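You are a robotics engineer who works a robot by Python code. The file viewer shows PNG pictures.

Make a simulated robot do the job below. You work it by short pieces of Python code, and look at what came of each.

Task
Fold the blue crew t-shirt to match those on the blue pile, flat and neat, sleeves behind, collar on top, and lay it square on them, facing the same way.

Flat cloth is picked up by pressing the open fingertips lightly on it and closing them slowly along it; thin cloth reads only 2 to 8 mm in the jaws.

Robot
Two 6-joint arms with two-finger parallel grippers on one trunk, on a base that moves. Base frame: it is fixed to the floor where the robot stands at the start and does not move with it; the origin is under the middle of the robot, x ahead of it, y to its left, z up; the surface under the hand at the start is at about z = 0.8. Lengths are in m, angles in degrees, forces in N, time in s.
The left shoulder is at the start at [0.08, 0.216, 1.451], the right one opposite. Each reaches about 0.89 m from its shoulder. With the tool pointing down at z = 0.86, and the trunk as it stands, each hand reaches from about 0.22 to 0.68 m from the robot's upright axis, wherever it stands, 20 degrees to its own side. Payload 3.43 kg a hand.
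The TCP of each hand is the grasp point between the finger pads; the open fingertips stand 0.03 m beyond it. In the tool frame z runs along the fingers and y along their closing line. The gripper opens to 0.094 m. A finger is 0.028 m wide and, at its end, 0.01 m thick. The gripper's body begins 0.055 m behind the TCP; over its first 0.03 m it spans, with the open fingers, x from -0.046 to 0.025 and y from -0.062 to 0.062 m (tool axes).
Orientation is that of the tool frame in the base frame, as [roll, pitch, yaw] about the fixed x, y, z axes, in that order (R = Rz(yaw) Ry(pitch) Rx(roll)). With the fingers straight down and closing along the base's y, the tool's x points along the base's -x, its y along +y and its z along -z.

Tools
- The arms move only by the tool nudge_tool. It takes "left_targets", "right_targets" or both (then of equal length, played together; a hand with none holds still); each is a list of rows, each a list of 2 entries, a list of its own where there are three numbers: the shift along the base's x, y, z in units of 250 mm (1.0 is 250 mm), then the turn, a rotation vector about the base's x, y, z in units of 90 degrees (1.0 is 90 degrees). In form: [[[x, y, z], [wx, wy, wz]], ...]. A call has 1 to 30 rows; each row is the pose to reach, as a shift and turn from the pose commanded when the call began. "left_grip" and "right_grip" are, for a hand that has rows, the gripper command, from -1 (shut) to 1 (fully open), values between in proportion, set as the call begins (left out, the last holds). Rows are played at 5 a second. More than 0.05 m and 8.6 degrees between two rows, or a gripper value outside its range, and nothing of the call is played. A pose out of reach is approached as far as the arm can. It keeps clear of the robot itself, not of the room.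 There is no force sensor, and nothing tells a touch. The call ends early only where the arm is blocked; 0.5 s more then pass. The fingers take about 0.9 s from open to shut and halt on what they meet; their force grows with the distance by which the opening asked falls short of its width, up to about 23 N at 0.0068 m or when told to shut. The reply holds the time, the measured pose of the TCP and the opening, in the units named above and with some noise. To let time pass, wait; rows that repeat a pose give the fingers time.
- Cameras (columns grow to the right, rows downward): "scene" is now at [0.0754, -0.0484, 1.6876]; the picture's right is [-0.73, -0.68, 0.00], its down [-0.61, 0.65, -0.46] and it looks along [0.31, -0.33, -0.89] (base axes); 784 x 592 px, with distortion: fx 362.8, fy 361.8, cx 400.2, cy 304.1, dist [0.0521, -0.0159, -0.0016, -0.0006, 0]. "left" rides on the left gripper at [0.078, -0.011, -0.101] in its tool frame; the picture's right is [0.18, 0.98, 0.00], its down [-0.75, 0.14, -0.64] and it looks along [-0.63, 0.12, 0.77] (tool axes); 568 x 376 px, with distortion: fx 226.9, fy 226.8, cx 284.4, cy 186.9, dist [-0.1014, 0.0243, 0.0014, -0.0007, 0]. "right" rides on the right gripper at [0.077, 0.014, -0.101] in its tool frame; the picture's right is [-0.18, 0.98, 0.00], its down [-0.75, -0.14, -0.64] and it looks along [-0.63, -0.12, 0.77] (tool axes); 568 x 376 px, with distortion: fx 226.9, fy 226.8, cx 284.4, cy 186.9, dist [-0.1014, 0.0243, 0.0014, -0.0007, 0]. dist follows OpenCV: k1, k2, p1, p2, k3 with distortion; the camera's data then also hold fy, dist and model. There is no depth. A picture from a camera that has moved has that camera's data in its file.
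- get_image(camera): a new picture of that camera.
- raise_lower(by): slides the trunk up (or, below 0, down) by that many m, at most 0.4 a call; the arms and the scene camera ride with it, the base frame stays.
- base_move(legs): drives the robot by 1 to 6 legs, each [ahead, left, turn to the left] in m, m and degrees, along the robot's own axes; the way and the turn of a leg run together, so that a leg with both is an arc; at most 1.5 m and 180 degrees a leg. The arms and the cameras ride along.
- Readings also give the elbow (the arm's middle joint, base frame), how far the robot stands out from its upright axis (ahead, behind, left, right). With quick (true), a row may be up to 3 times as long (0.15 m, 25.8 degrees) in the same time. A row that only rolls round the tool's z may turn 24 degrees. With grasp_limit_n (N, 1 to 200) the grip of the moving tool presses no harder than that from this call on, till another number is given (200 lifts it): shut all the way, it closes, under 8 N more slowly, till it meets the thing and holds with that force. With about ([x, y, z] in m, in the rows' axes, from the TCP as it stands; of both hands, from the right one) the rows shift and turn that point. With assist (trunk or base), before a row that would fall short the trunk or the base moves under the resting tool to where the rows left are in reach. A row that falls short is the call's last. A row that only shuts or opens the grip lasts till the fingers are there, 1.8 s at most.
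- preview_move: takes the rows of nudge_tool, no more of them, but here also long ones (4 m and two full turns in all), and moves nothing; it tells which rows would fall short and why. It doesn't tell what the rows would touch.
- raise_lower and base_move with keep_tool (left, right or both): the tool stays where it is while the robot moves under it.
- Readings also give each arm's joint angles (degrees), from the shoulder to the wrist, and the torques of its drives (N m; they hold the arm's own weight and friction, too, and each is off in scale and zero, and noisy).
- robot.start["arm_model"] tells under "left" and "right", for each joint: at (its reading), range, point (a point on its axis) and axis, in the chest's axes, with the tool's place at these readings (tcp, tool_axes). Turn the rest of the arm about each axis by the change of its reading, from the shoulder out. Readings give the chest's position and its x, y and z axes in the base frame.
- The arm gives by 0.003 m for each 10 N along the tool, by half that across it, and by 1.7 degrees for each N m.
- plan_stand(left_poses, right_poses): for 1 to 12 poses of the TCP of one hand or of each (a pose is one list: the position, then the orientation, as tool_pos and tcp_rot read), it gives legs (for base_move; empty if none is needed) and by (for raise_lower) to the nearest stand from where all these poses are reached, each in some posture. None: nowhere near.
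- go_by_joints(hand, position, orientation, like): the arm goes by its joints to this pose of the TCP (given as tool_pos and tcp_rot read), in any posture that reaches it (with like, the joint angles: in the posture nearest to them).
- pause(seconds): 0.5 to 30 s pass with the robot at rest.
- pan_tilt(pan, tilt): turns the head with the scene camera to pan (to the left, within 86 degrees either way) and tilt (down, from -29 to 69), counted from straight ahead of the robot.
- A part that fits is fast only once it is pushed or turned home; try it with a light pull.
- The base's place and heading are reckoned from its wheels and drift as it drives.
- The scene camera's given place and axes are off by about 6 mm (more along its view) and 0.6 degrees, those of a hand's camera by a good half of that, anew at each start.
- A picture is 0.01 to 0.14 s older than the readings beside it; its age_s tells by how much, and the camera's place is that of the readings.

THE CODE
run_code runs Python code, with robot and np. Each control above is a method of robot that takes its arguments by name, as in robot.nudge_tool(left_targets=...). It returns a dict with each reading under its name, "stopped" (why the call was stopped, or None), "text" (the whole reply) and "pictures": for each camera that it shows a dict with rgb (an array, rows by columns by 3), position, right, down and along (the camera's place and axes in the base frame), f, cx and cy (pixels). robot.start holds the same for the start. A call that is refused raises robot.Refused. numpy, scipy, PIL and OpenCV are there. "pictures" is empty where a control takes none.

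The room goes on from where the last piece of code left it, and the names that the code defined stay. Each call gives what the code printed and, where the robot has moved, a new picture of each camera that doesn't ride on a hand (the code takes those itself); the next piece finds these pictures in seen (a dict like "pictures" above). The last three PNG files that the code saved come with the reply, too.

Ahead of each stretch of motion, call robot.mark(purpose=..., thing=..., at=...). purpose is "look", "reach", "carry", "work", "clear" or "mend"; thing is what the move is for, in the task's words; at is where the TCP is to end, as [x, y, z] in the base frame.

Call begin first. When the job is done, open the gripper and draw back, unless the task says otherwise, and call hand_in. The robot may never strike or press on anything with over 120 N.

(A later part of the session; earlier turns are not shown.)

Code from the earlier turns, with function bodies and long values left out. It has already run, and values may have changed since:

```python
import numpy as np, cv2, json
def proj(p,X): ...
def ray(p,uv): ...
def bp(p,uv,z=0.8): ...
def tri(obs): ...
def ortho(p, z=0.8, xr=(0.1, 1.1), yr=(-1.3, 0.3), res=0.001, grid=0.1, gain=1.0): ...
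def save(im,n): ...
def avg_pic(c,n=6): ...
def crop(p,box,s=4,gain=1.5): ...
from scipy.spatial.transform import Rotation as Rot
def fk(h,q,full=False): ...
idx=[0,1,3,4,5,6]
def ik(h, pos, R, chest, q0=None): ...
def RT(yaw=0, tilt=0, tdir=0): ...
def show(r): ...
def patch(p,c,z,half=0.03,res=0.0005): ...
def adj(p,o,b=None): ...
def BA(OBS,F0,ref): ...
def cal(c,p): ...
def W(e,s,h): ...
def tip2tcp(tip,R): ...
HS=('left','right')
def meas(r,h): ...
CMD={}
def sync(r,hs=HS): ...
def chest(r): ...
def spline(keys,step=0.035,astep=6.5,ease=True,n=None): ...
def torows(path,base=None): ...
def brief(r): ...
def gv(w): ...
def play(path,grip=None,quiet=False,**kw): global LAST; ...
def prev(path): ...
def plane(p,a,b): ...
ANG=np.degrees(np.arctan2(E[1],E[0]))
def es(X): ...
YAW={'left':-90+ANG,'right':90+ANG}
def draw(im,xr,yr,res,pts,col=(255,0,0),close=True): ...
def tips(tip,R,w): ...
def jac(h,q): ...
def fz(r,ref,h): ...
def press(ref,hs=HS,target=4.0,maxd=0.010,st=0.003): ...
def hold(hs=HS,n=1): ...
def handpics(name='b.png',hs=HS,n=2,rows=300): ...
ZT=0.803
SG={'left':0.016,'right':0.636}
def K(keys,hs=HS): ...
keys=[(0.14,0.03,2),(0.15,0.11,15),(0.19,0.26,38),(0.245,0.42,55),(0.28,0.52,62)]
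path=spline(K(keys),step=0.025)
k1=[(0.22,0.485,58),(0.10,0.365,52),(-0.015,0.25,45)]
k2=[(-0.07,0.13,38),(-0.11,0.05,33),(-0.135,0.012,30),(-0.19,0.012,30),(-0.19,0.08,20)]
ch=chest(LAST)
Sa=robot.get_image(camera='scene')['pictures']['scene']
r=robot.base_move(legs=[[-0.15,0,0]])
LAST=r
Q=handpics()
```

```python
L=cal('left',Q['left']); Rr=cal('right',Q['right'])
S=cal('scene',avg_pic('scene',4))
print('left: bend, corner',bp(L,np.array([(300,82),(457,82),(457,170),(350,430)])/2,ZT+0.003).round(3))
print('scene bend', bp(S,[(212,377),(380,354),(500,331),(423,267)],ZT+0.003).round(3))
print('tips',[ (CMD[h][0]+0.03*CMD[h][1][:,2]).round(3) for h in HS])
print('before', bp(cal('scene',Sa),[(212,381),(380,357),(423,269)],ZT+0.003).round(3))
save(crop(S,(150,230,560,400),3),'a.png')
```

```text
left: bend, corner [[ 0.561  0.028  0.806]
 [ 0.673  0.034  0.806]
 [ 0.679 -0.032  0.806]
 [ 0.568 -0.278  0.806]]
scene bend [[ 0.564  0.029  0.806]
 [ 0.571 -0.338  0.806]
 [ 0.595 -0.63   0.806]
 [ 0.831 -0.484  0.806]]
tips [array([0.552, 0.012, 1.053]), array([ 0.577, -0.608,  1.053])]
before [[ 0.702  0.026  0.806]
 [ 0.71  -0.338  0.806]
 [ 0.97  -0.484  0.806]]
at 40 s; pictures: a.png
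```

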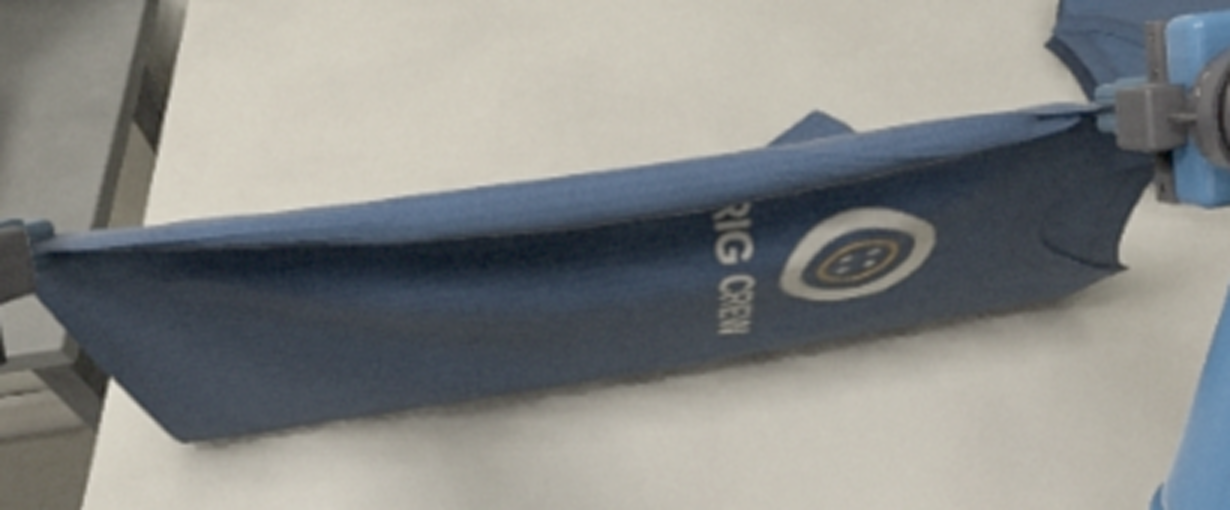

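```python
k3=[(-0.05,0.37,55),(0.08,0.495,64),(0.18,0.52,68),(0.245,0.51,68)]
k4=[(0.19,0.465,63),(0.08,0.36,55),(-0.03,0.25,46),(-0.15,0.13,38),(-0.23,0.05,33),(-0.272,0.012,30)]
prev(K(k3+k4))
ch=chest(LAST)
for h in HS:
    q=None
    for p,R in K(k3+k4)[h]:
        q,err=ik(h,p,R,ch,q)
        print('  ',p.round(3),round(err,1),q[idx].round(),(fk(h,q,True)[2][3]+ch[:3]).round(2))
```

```text
every row is in reach
   [0.641 0.009 1.19 ] 0.0 [  14.   37.  127.   11. -109.  -94.] [ 0.36 -0.03  1.01]
   [0.769 0.013 1.311] 0.0 [ 12.  58. 100.   9. -94. -94.] [ 0.44 -0.03  1.12]
   [0.868 0.017 1.334] 0.0 [ 10.  68.  75.   8. -75. -95.] [ 0.46 -0.03  1.18]
   [0.933 0.02  1.324] 0.0 [  9.  77.  50.   8. -60. -97.] [ 0.47 -0.03  1.24]
   [0.879 0.018 1.282] 0.0 [ 10.  66.  71.   7. -74. -96.] [ 0.46 -0.03  1.17]
   [0.771 0.014 1.18 ] 0.0 [ 11.  46.  99.   8. -91. -95.] [ 0.4  -0.04  1.06]
   [0.664 0.009 1.074] 0.0 [  13.   28.  118.    8. -100.  -96.] [ 0.31 -0.05  0.98]
   [0.547 0.005 0.957] 0.0 [  16.    5.  130.    9.  -97. -100.] [ 0.18 -0.07  0.92]
   [0.469 0.002 0.878] 0.0 [  20.  -11.  132.   10.  -89. -105.] [ 0.09 -0.1   0.92]
   [0.429 0.    0.841] 0.0 [  22.  -18.  132.   10.  -85. -109.] [ 0.05 -0.12  0.92]
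   [ 0.665 -0.611  1.19 ] 0.0 [  14.   38.  123.   14. -107.  -95.] [ 0.36 -0.59  1.02]
   [ 0.793 -0.606  1.311] 0.0 [ 11.  60.  95.  11. -91. -95.] [ 0.44 -0.58  1.13]
   [ 0.892 -0.602  1.334] 0.0 [  9.  71.  68.  10. -72. -97.] [ 0.47 -0.58  1.2 ]
   [ 0.957 -0.6    1.324] 0.0 [   8.   82.   39.   11.  -54. -100.] [ 0.48 -0.57  1.27]
   [ 0.903 -0.602  1.282] 0.0 [  8.  69.  64.  10. -71. -98.] [ 0.46 -0.57  1.18]
   [ 0.795 -0.606  1.18 ] 0.0 [ 10.  48.  94.  10. -88. -97.] [ 0.41 -0.58  1.07]
   [ 0.688 -0.61   1.074] 0.0 [ 13.  30. 113.  11. -98. -99.] [ 0.32 -0.57  0.98]
   [ 0.571 -0.615  0.957] 0.0 [  17.    8.  126.   11.  -97. -104.] [ 0.2  -0.55  0.93]
   [ 0.493 -0.618  0.878] 0.0 [  21.   -7.  128.   12.  -90. -109.] [ 0.11 -0.52  0.92]
   [ 0.453 -0.619  0.841] 0.0 [  24.  -14.  128.   12.  -87. -113.] [ 0.07 -0.5   0.92]
at 40 s; pictures: scene
```

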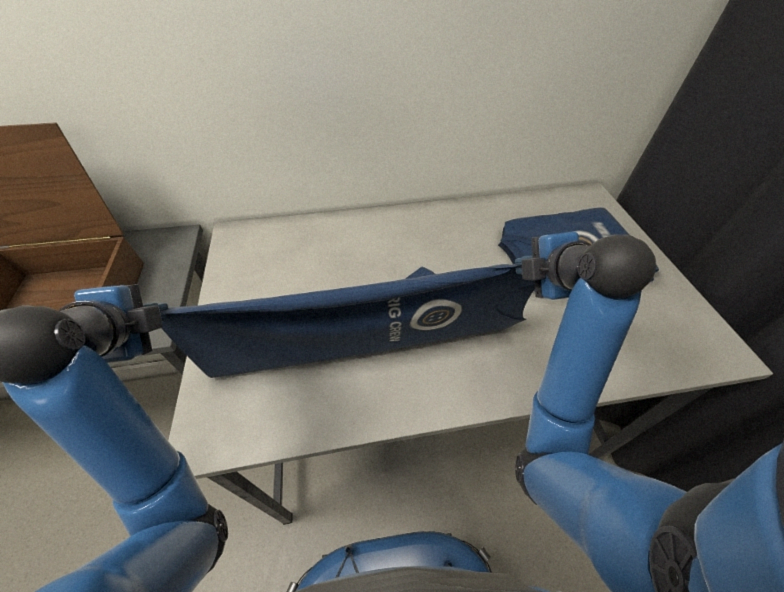

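```python
robot.mark(purpose="mend",thing="blue crew t-shirt, hang it farther back",at=K(k3)['right'][-1][0].round(3).tolist())
r=play(spline(K(k3),step=0.025))
Q=handpics()
```

```text
t 45.0 stopped None
  left [0.9333, 0.0193, 1.3233] [112.0, 0.2, 92.4] gap 0.0047 q [9.1, 77.1, 0.0, 50.6, 7.5, -60.1, -96.2] tau [0.41, 30.57, 1.5, 4.83, -0.03, 0.97, 0.18]
  right [0.9578, -0.5992, 1.3239] [-112.0, -0.2, -87.6] gap 0.005 q [7.6, 82.2, 0.0, 39.2, 11.1, -54.1, -100.4] tau [1.18, 29.76, -1.35, 8.76, -0.12, 1.65, -0.05]
at 46 s; pictures: scene, b.png
```

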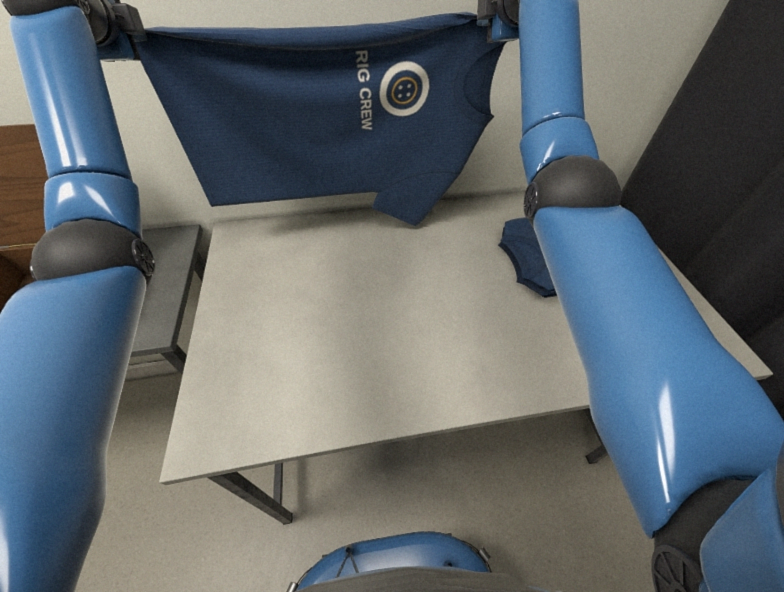

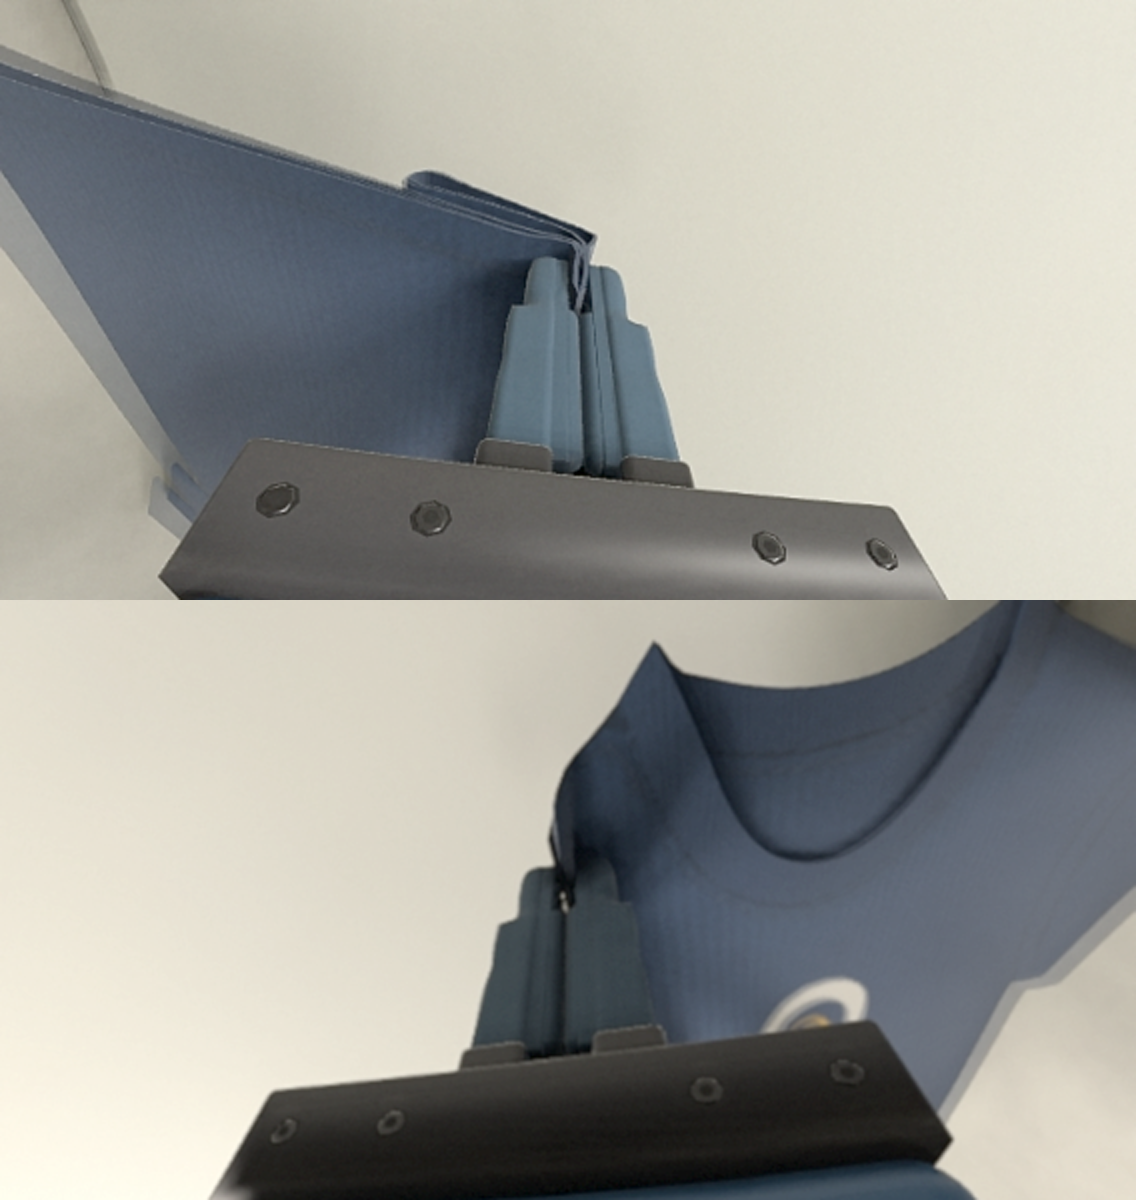

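```python
robot.mark(purpose="work",thing="blue crew t-shirt, lay it face down with the first side folded in",at=K(k4)['right'][-1][0].round(3).tolist())
r=play(spline(K(k4),step=0.027))
Q=handpics()
S=cal('scene',avg_pic('scene',3))
save(ortho(S,z=0.807,xr=(0.3,1.15),yr=(-0.8,0.2),gain=1.6),'a.png')
```

```text
t 53.3 stopped None
  left [0.4292, 0.0007, 0.8407] [149.9, -0.2, 92.3] gap 0.0047 q [22.3, -18.1, 0.0, 131.7, 9.9, -85.1, -108.8] tau [-0.73, 3.9, 1.38, 4.17, -0.06, 0.47, 0.22]
  right [0.4531, -0.6189, 0.8412] [-150.1, 0.2, -87.8] gap 0.005 q [23.5, -13.8, 0.0, 128.5, 12.5, -87.4, -112.9] tau [0.62, 7.11, -1.36, 7.96, -0.03, 0.87, -0.08]
at 53 s; pictures: scene, b.png, a.png
```

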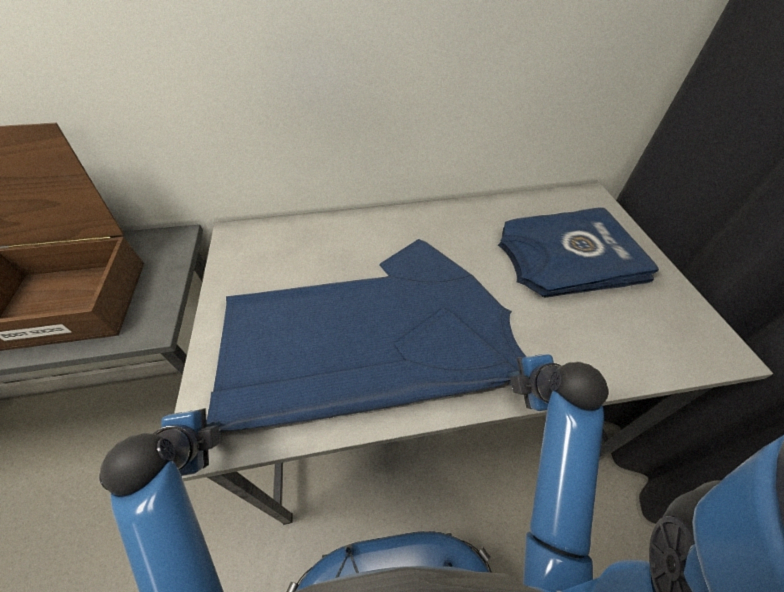

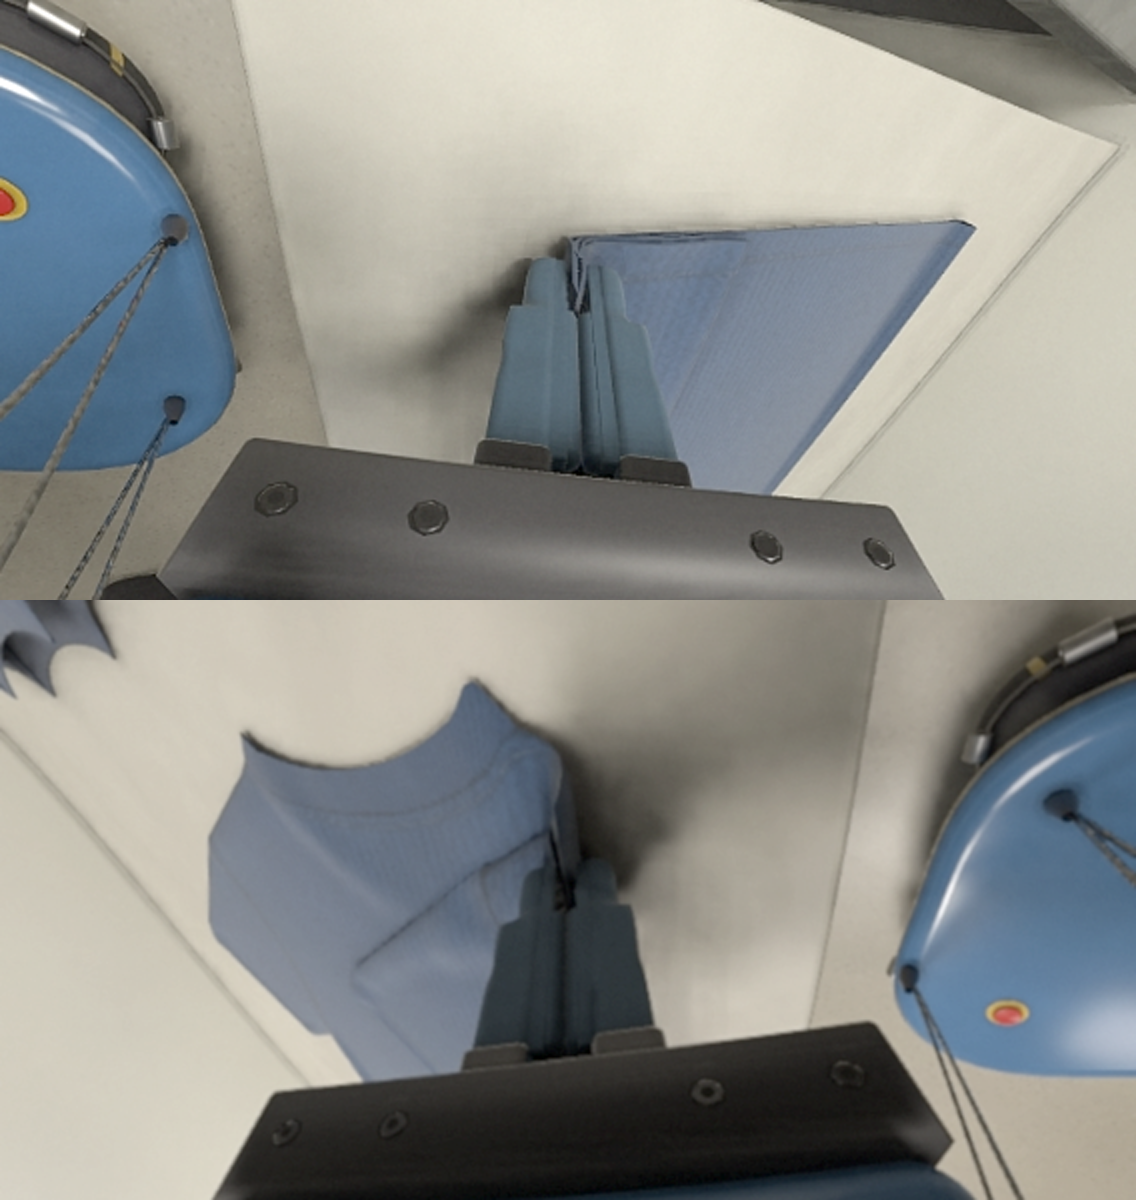

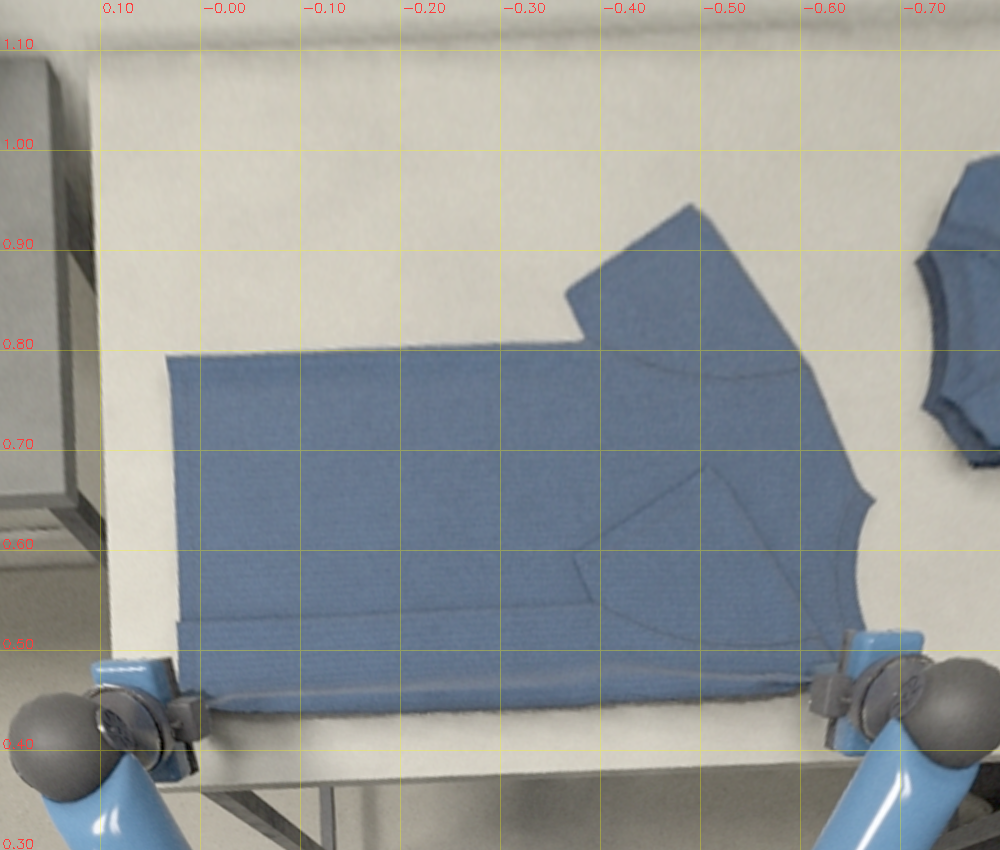

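```python
k5=[(-0.288,0.03,28),(-0.295,0.06,22),(-0.27,0.11,10)]
robot.mark(purpose="clear",thing="blue crew t-shirt",at=K(k5)['right'][-1][0].round(3).tolist())
prev(K(k5))
r=play({h:[(CMD[h][0]+[-0.002,0,0.003],CMD[h][1])] for h in HS},grip=0.032)
Q=handpics('a.png',n=1)
r=play(spline(K(k5),step=0.02))
Q=handpics()
```

```text
left hand would fall short: row 3 (row 3: joint 5 at its end (1 is at the shoulder); short by 0.039 m and 8.0 degrees; the last pose is in reach with the trunk moved by 0.1 m; with assist the robot looks for a place from which the rows are in reach)
right hand would fall short: row 3 (row 3: joint 5 at its end (1 is at the shoulder); short by 0.04 m and 8.0 degrees; the last pose is in reach with the trunk moved by 0.1 m; with assist the robot looks for a place from which the rows are in reach)
t 54.3 stopped None
  left [0.4271, 0.0007, 0.8429] [149.9, -0.2, 92.3] gap 0.0317 q [22.5, -18.3, 0.0, 132.3, 10.0, -85.5, -108.9] tau [-0.73, 4.35, 1.46, 4.24, 0.31, 0.44, 0.17]
  right [0.4508, -0.6192, 0.8442] [-150.1, 0.2, -87.8] gap 0.032 q [23.8, -13.9, 0.0, 129.2, 12.6, -87.9, -113.0] tau [0.28, 6.75, -1.36, 7.76, 0.13, 0.9, -0.06]
t 56.3 stopped None
  left [0.4149, -0.0003, 0.9084] [162.2, -0.3, 92.3] gap 0.0317 q [20.1, -6.9, 0.0, 139.4, 5.7, -115.3, -104.9] tau [-0.34, 6.88, 1.46, 3.29, 0.25, 0.36, 0.17]
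  right [0.4391, -0.6188, 0.9071] [-161.6, 0.1, -87.8] gap 0.032 q [21.3, -3.6, 0.0, 135.6, 8.0, -114.8, -108.8] tau [0.18, 8.86, -1.37, 6.85, -0.04, 0.74, -0.04]
at 56 s; pictures: scene, a.png, b.png
```

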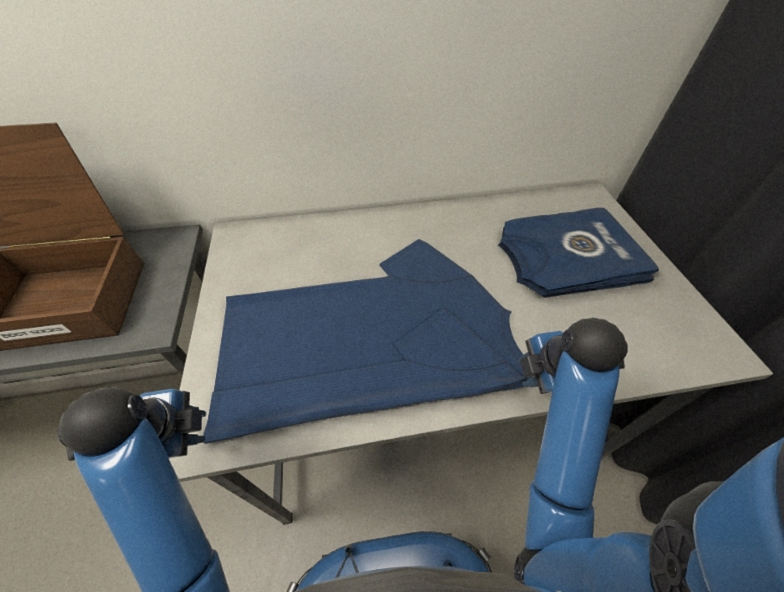

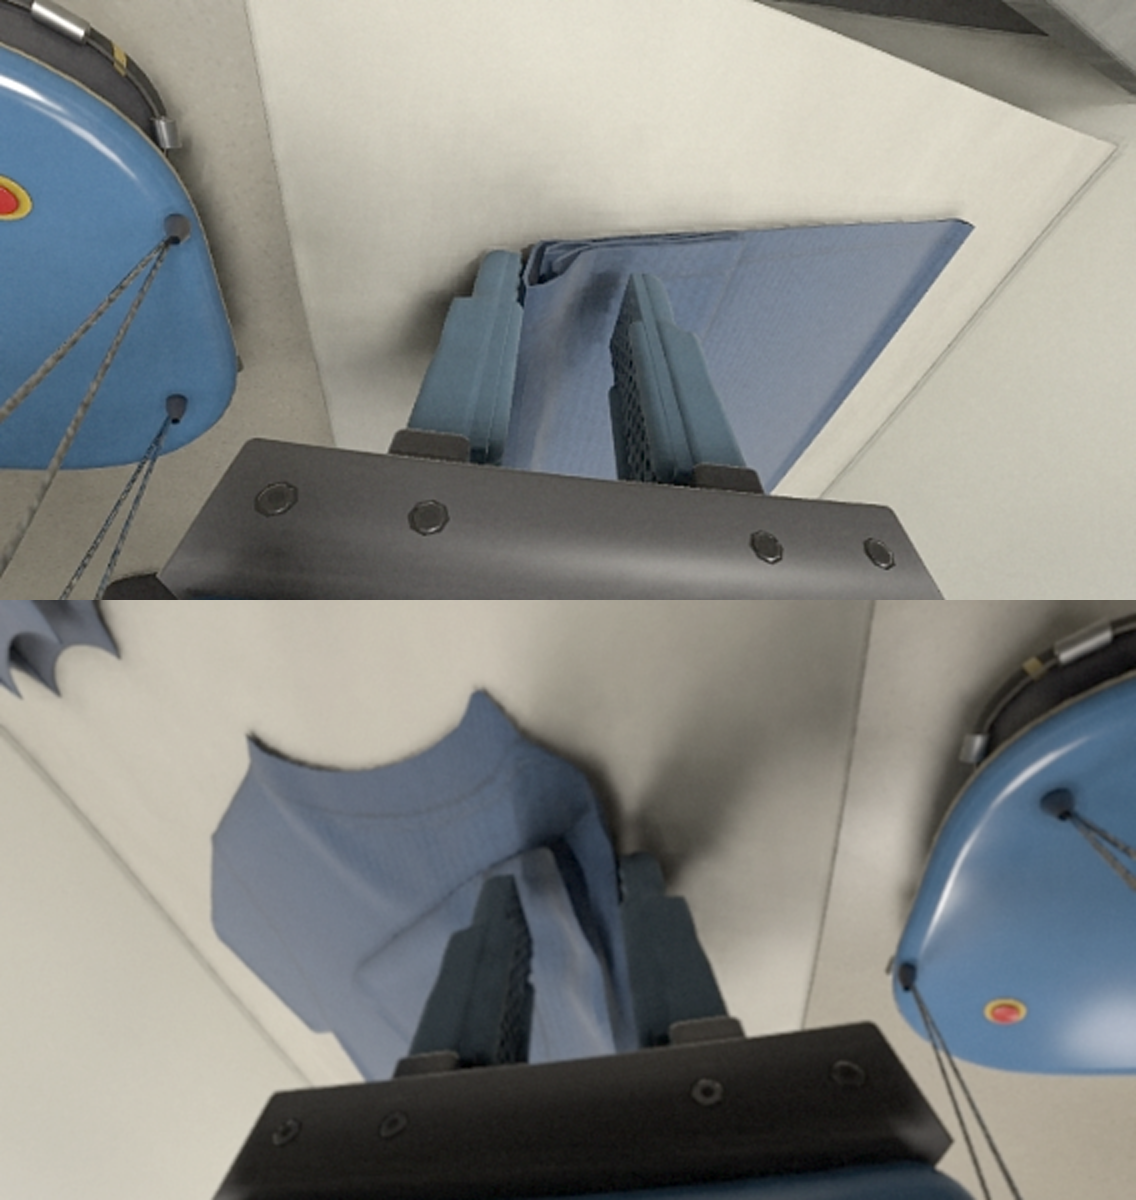

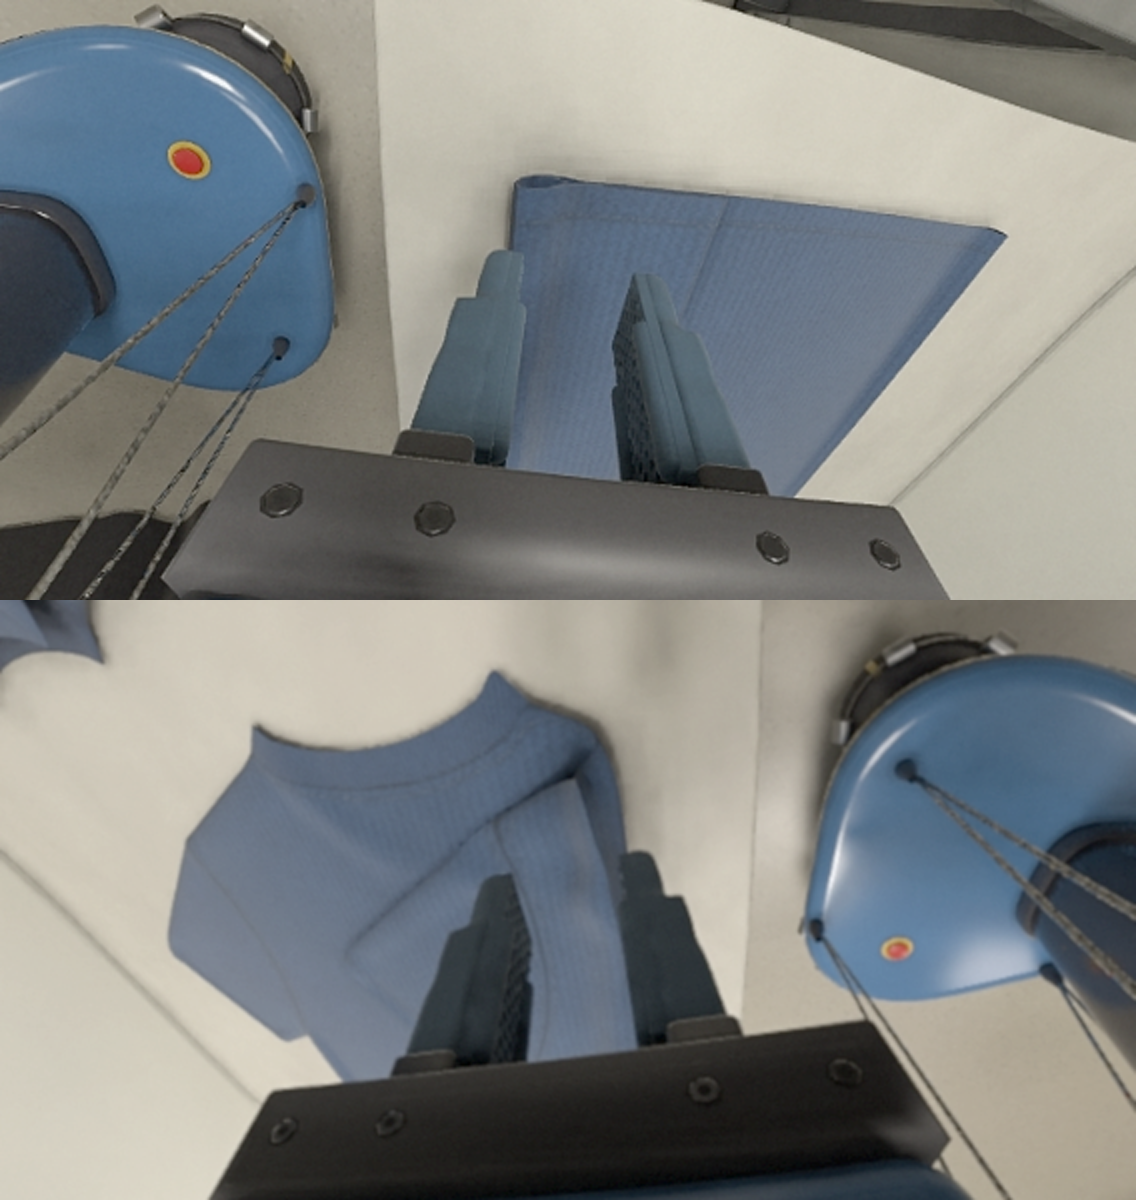

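```python
print(LAST['text'][:400]); sync(LAST)
S6=cal('scene',avg_pic('scene',8))
save(ortho(S6,z=0.807,xr=(0.33,1.03),yr=(-0.75,0.12),res=0.0006,grid=0.05,gain=1.7),'a.png')
Q6={h:cal(h,Q[h]) for h in HS}
save(np.hstack([ortho(Q6['left'],z=0.807,xr=(0.35,0.85),yr=(-0.2,0.1),res=0.0005,grid=0.05,gain=1.5),ortho(Q6['right'],z=0.807,xr=(0.35,0.85),yr=(-0.75,-0.45),res=0.0005,grid=0.05,gain=1.5)]),'b.png')
save(ortho(S6,z=0.838,xr=(0.6,1.05),yr=(-1.15,-0.6),res=0.0006,grid=0.05,gain=1.6),'c.png')
```

```text
clock: 56.3
left_tool_pos: [0.4149, -0.0003, 0.9084]
left_tcp_rot: [162.2, -0.3, 92.3]
left_finger_gap: 0.0317
left_joint angles: [20.1, -6.9, 0.0, 139.4, 5.7, -115.3, -104.9]
left_joint torques: [-0.34, 6.88, 1.46, 3.29, 0.25, 0.36, 0.17]
left_elbow: [0.109, -0.094, 0.917]
right_tool_pos: [0.4391, -0.6188, 0.9071]
right_tcp_rot: [-161.6, 0.1, -87.8]
right_finger_gap: 0.032
right_joint angles: [21
at 56 s; pictures: a.png, b.png, c.png
```

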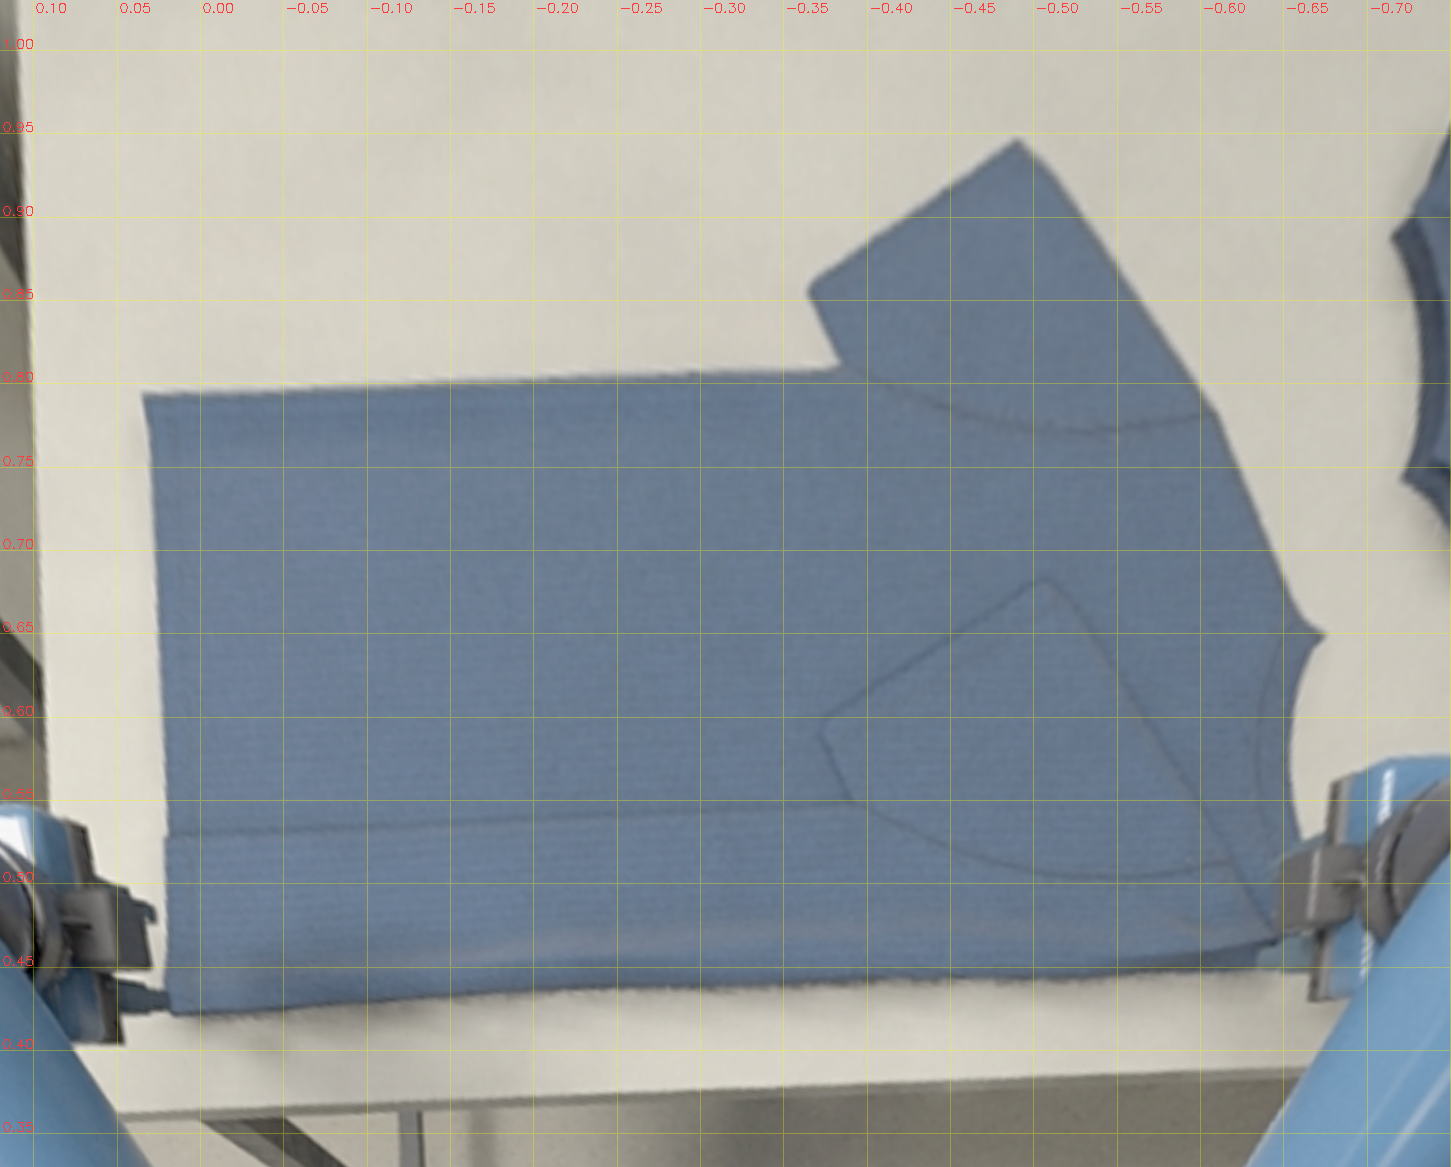

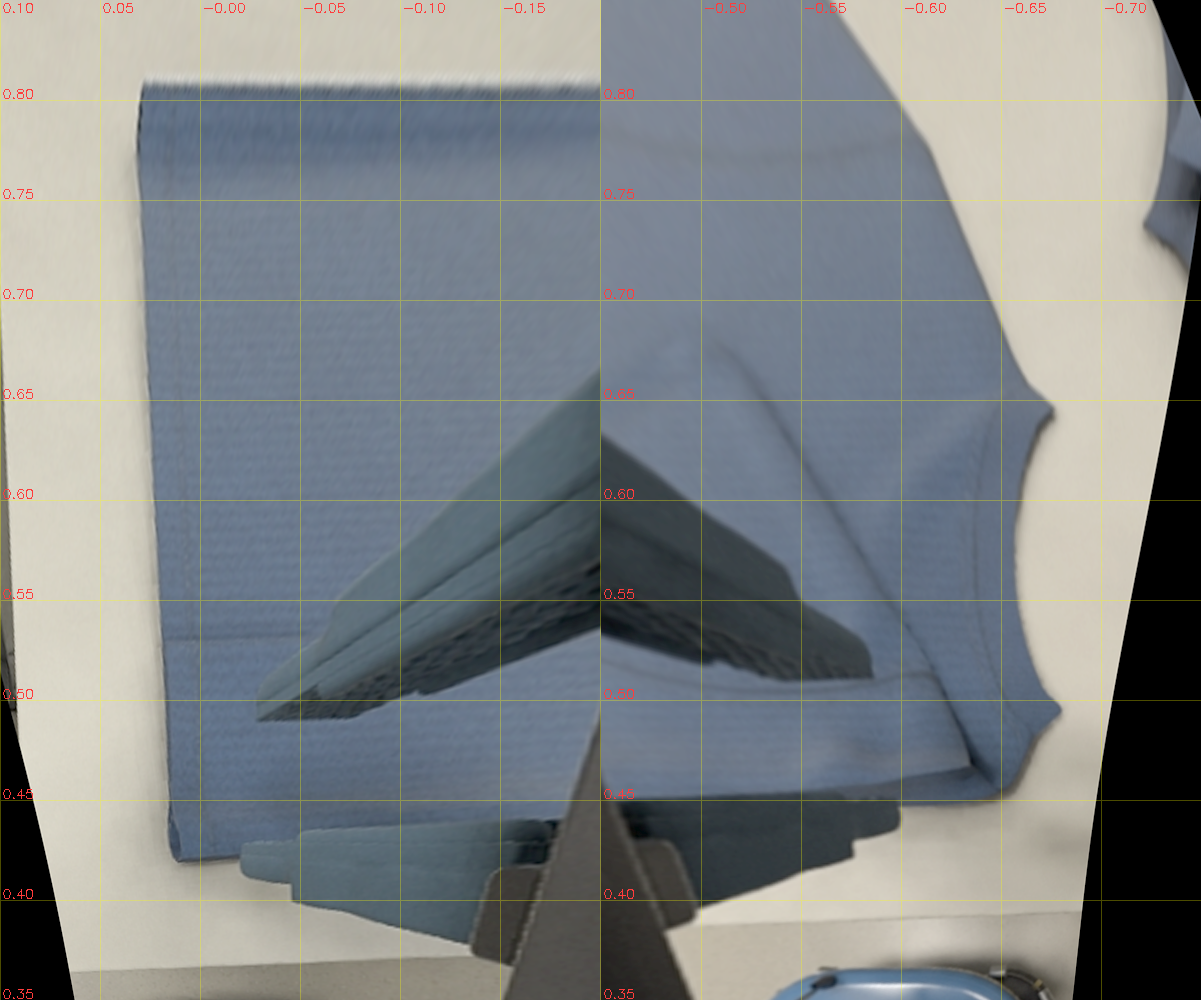

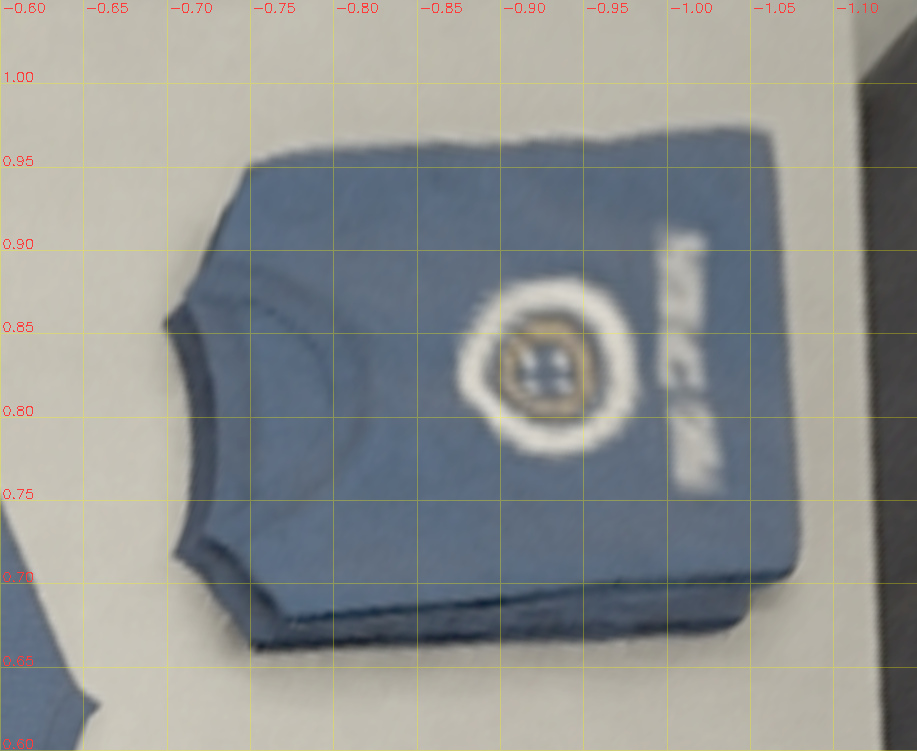

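```python
print('leg feet',bp(S6,[(290,521),(590,461)],0.0).round(2))
def play(path,grip=None,quiet=False,**kw):
    global LAST
    n=len(next(iter(path.values())))
    for i in range(0,n,30):
        sub={h:v[i:i+30] for h,v in path.items()}
        a=torows(sub)
        if grip is not None and i==0:
            for h in sub:
                g=grip.get(h) if isinstance(grip,dict) else grip
                if g is not None: a[h+'_grip']=gv(g)
        r=robot.nudge_tool(**a,**kw); LAST=r
        for h in sub: CMD[h]=sub[h][-1]
        err=max(np.linalg.norm(meas(r,h)[0]-CMD[h][0]) for h in sub)
        if r['stopped'] or err>0.012:
            print(r['text']); sync(r,list(sub)); raise RuntimeError('stopped or short')
    if not quiet: brief(r)
    return r
def ikpath(path,ch,every=1):
    for h,v in path.items():
        q=LAST[h+'_joint angles']; print(h)
        for p,R in v[::every]:
            q,err=ik(h,p,R,ch,q)
            print('  ',p.round(3),round(err,1),q[idx].round(),(Rot.from_euler('z',ch[3],degrees=True).apply(fk(h,q,True)[2][3])+ch[:3]).round(2))
def TP(h,x,y,hh,t=0): return tip2tcp([x,y,ZT+hh],RT(YAW[h],t,ANG))
test={'left':[TP('left',0.782,0.012,0),TP('left',0.713,0.01,0.062,15),TP('left',0.66,0.008,0.015,45)],
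      'right':[TP('right',0.925,-0.49,0.05),TP('right',0.925,-0.49,0),TP('right',0.865,-0.492,0.115,15),TP('right',0.725,-0.498,0.18,35),TP('right',0.6,-0.503,0.105,42),TP('right',0.56,-0.504,0.018,42),TP('right',0.53,-0.504,0.06,38)]}
ikpath(test,(0.185,-0.295,1.28,12))
```

```text
leg feet [[ 0.4   0.04  0.  ]
 [ 0.45 -1.13  0.  ]]
left
   [0.782 0.012 0.833] 0.0 [  -4.   38.   63.   -0. -101.  -96.] [ 0.47 -0.03  1.02]
   [0.705 0.01  0.894] 0.0 [  -2.   19.  104.    2. -108.  -97.] [ 0.37 -0.04  0.95]
   [0.639 0.007 0.839] 0.0 [   2.  -10.  119.    9.  -65. -102.] [ 0.19 -0.07  0.92]
right
   [ 0.925 -0.49   0.883] 0.0 [  12.   49.   51.    0. -100.  -92.] [ 0.61 -0.49  1.07]
   [ 0.925 -0.49   0.833] 0.0 [ 12.  49.  41.   0. -90. -92.] [ 0.61 -0.49  1.07]
   [ 0.857 -0.492  0.947] 0.0 [  13.   31.   95.    1. -111.  -92.] [ 0.53 -0.49  0.99]
   [ 0.708 -0.499  1.008] 0.0 [  15.    7.  141.    3. -113.  -93.] [ 0.39 -0.49  0.93]
   [ 0.58  -0.504  0.93 ] 26.8 [  22.  -31.  147.   10.  -74. -102.] [ 0.16 -0.46  0.95]
   [ 0.54  -0.505  0.843] 0.0 [  24.  -43.  141.   12.  -57. -107.] [ 0.09 -0.44  0.99]
   [ 0.512 -0.505  0.887] 20.5 [  30.  -47.  147.   15.  -63. -112.] [ 0.08 -0.42  1.  ]
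at 56 s; pictures: none, as the robot has not moved
```

```python
robot.mark(purpose="reach",thing="blue crew t-shirt, far hem corner and far sleeve",at=[0.92,-0.49,0.835])
r=robot.base_move(legs=[[0.146,-0.03,10]]); show(r); LAST=r; sync(r)
keys={'left':[TP('left',0.70,0.02,0.075,3),TP('left',0.782,0.012,0.045)],'right':[TP('right',0.78,-0.51,0.08,8),TP('right',0.915,-0.49,0.045)]}
path=spline(keys,step=0.04); ikpath(path,chest(r),2); prev(path)
```

```text
{'stopped': None, 'clock': 57.9, 'left_tool_pos': [0.5003, 0.0468, 0.9073], 'left_tcp_rot': [162.3, -0.3, 102.7], 'left_finger_gap': 0.0317, 'left_joint angles': [20.1, -6.9, 0.0, 139.3, 5.8, -115.3, -104.9], 'left_joint torques': [-0.6, 6.76, 1.39, 3.41, 0.18, 0.26, 0.18], 'left_elbow': [0.214, -0.101, 0.917], 'right_tool_pos': [0.6353, -0.5574, 0.906], 'right_tcp_rot': [-161.8, 0.2, -77.4], 'right_finger_gap': 0.032, 'right_joint angles': [21.3, -3.6, 0.0, 135.6, 8.0, -114.9, -108.8], 'right_joint torques': [0.55, 8.72, -1.36, 6.9, -0.01, 0.61, -0.08], 'right_elbow': [0.3141, -0.524, 0.917], 'trunk travel left (down, up)': [-0.612, 0.228], 'robot x, y, heading': [0.1804, -0.3251, 10.9], 'stands out': [0.44, 0.35, 0.41, 0.42], 'chest position': [0.1847, -0.3239, 1.2806], 'head pan, tilt': [-8.0, 52.1]}
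left
   [0.516 0.044 0.907] 3.0 [  18.   -5.  137.    5. -115. -104.] [ 0.23 -0.09  0.92]
   [0.59  0.034 0.908] 13.0 [  10.    5.  124.    2. -115. -101.] [ 0.29 -0.07  0.92]
   [0.662 0.024 0.908] 18.0 [   5.   17.  108.    1. -115. -101.] [ 0.36 -0.06  0.95]
   [0.718 0.018 0.906] 12.0 [   3.   28.   92.    1. -115. -101.] [ 0.42 -0.05  0.98]
   [0.763 0.013 0.89 ] 0.0 [   1.   36.   77.    0. -112.  -99.] [ 0.46 -0.05  1.01]
   [0.782 0.012 0.878] 0.0 [   0.   39.   69.   -0. -108.  -99.] [ 0.47 -0.05  1.02]
right
   [ 0.643 -0.554  0.907] 1.5 [  20.   -3.  134.    7. -115. -107.] [ 0.32 -0.52  0.92]
   [ 0.684 -0.536  0.911] 9.5 [  15.    4.  127.    4. -115. -100.] [ 0.36 -0.53  0.92]
   [ 0.739 -0.519  0.913] 13.2 [  11.   13.  115.    1. -115.  -94.] [ 0.42 -0.52  0.94]
   [ 0.8   -0.505  0.911] 7.7 [   9.   25.   98.    0. -115.  -90.] [ 0.49 -0.52  0.97]
   [ 0.872 -0.495  0.892] 0.0 [   8.   38.   73.   -0. -109.  -90.] [ 0.55 -0.51  1.02]
   [ 0.915 -0.49   0.878] 0.0 [   8.   48.   52.    0. -100.  -89.] [ 0.6  -0.51  1.07]
left hand would fall short: row 2, 3, 4, 5, 6, 7, 8, 9 (row 2: joint 5 at its end (1 is at the shoulder); short by 0.033 m and 3.0 degrees; another posture of the arm reaches the last pose; with assist the robot looks for a place from which the rows are in reach)
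right hand would fall short: row 2, 3, 4, 5, 6, 7, 8 (row 2: joint 5 at its end (1 is at the shoulder); short by 0.016 m and 2.0 degrees; another posture of the arm reaches the last pose; with assist the robot looks for a place from which the rows are in reach)
at 58 s; pictures: scene
```

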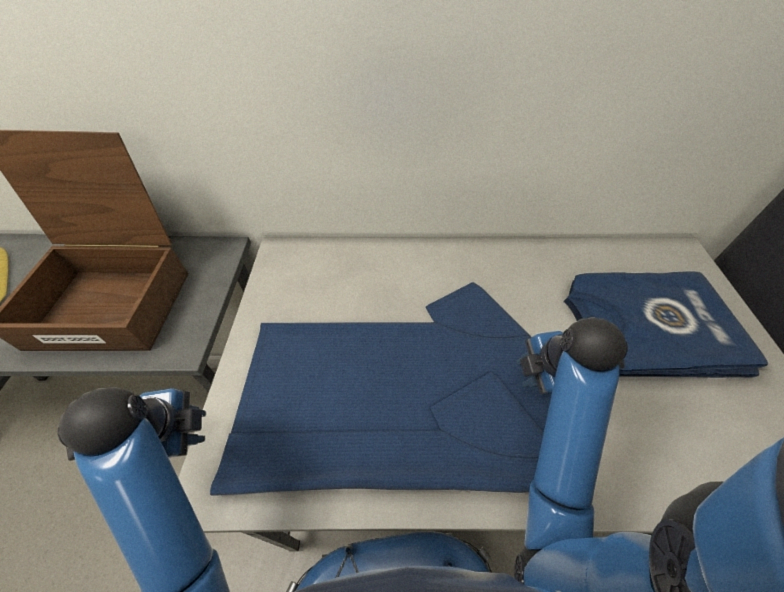

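```python
S7=cal('scene',avg_pic('scene',5))
print(bp(S7,[(261,323),(473,282),(211,494),(427,308)],0.807).round(3))
keys={'left':[TP('left',0.62,0.03,0.068,17),TP('left',0.72,0.018,0.06,10),TP('left',0.782,0.012,0.04)],
      'right':[TP('right',0.75,-0.525,0.07,16),TP('right',0.85,-0.50,0.06,9),TP('right',0.915,-0.49,0.04)]}
path=spline(keys,step=0.04); prev(path)
r=play(path,grip=0.05)
Q=handpics()
Q7={h:cal(h,Q[h]) for h in HS}
def grasp_view(Qc,gs,w,z=0.806,half=0.1):
    ims=[]
    for h,(g,R) in gs.items():
        xr=(g[0]-half,g[0]+half); yr=(g[1]-half,g[1]+half); res=half/300
        im=ortho(Qc[h],z,xr,yr,res,0.02,1.4)[:600,:600].copy()
        for t in tips(np.array(g),R,w): draw(im,xr,yr,res,t)
        ims.append(im)
    return np.hstack(ims)
save(grasp_view(Q7,CMD,0.05),'a.png')
```

```text
[[ 0.785  0.037  0.807]
 [ 0.943 -0.487  0.807]
 [ 0.416  0.018  0.807]
 [ 0.85  -0.365  0.807]]
every row is in reach
t 60.4 stopped None
  left [0.7794, 0.0118, 0.8742] [-179.9, 0.1, 92.3] gap 0.0497 q [0.4, 38.9, 0.0, 68.1, 0.1, -107.2, -98.8] tau [-0.13, 23.08, 1.51, 4.2, 0.18, -0.01, 0.17]
  right [0.9116, -0.4903, 0.8747] [-179.9, -0.3, -87.7] gap 0.05 q [7.7, 47.8, 0.0, 51.6, -0.3, -99.3, -89.3] tau [0.86, 24.56, -1.42, 7.81, -0.16, 0.2, -0.03]
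at 60 s; pictures: scene, b.png, a.png
```

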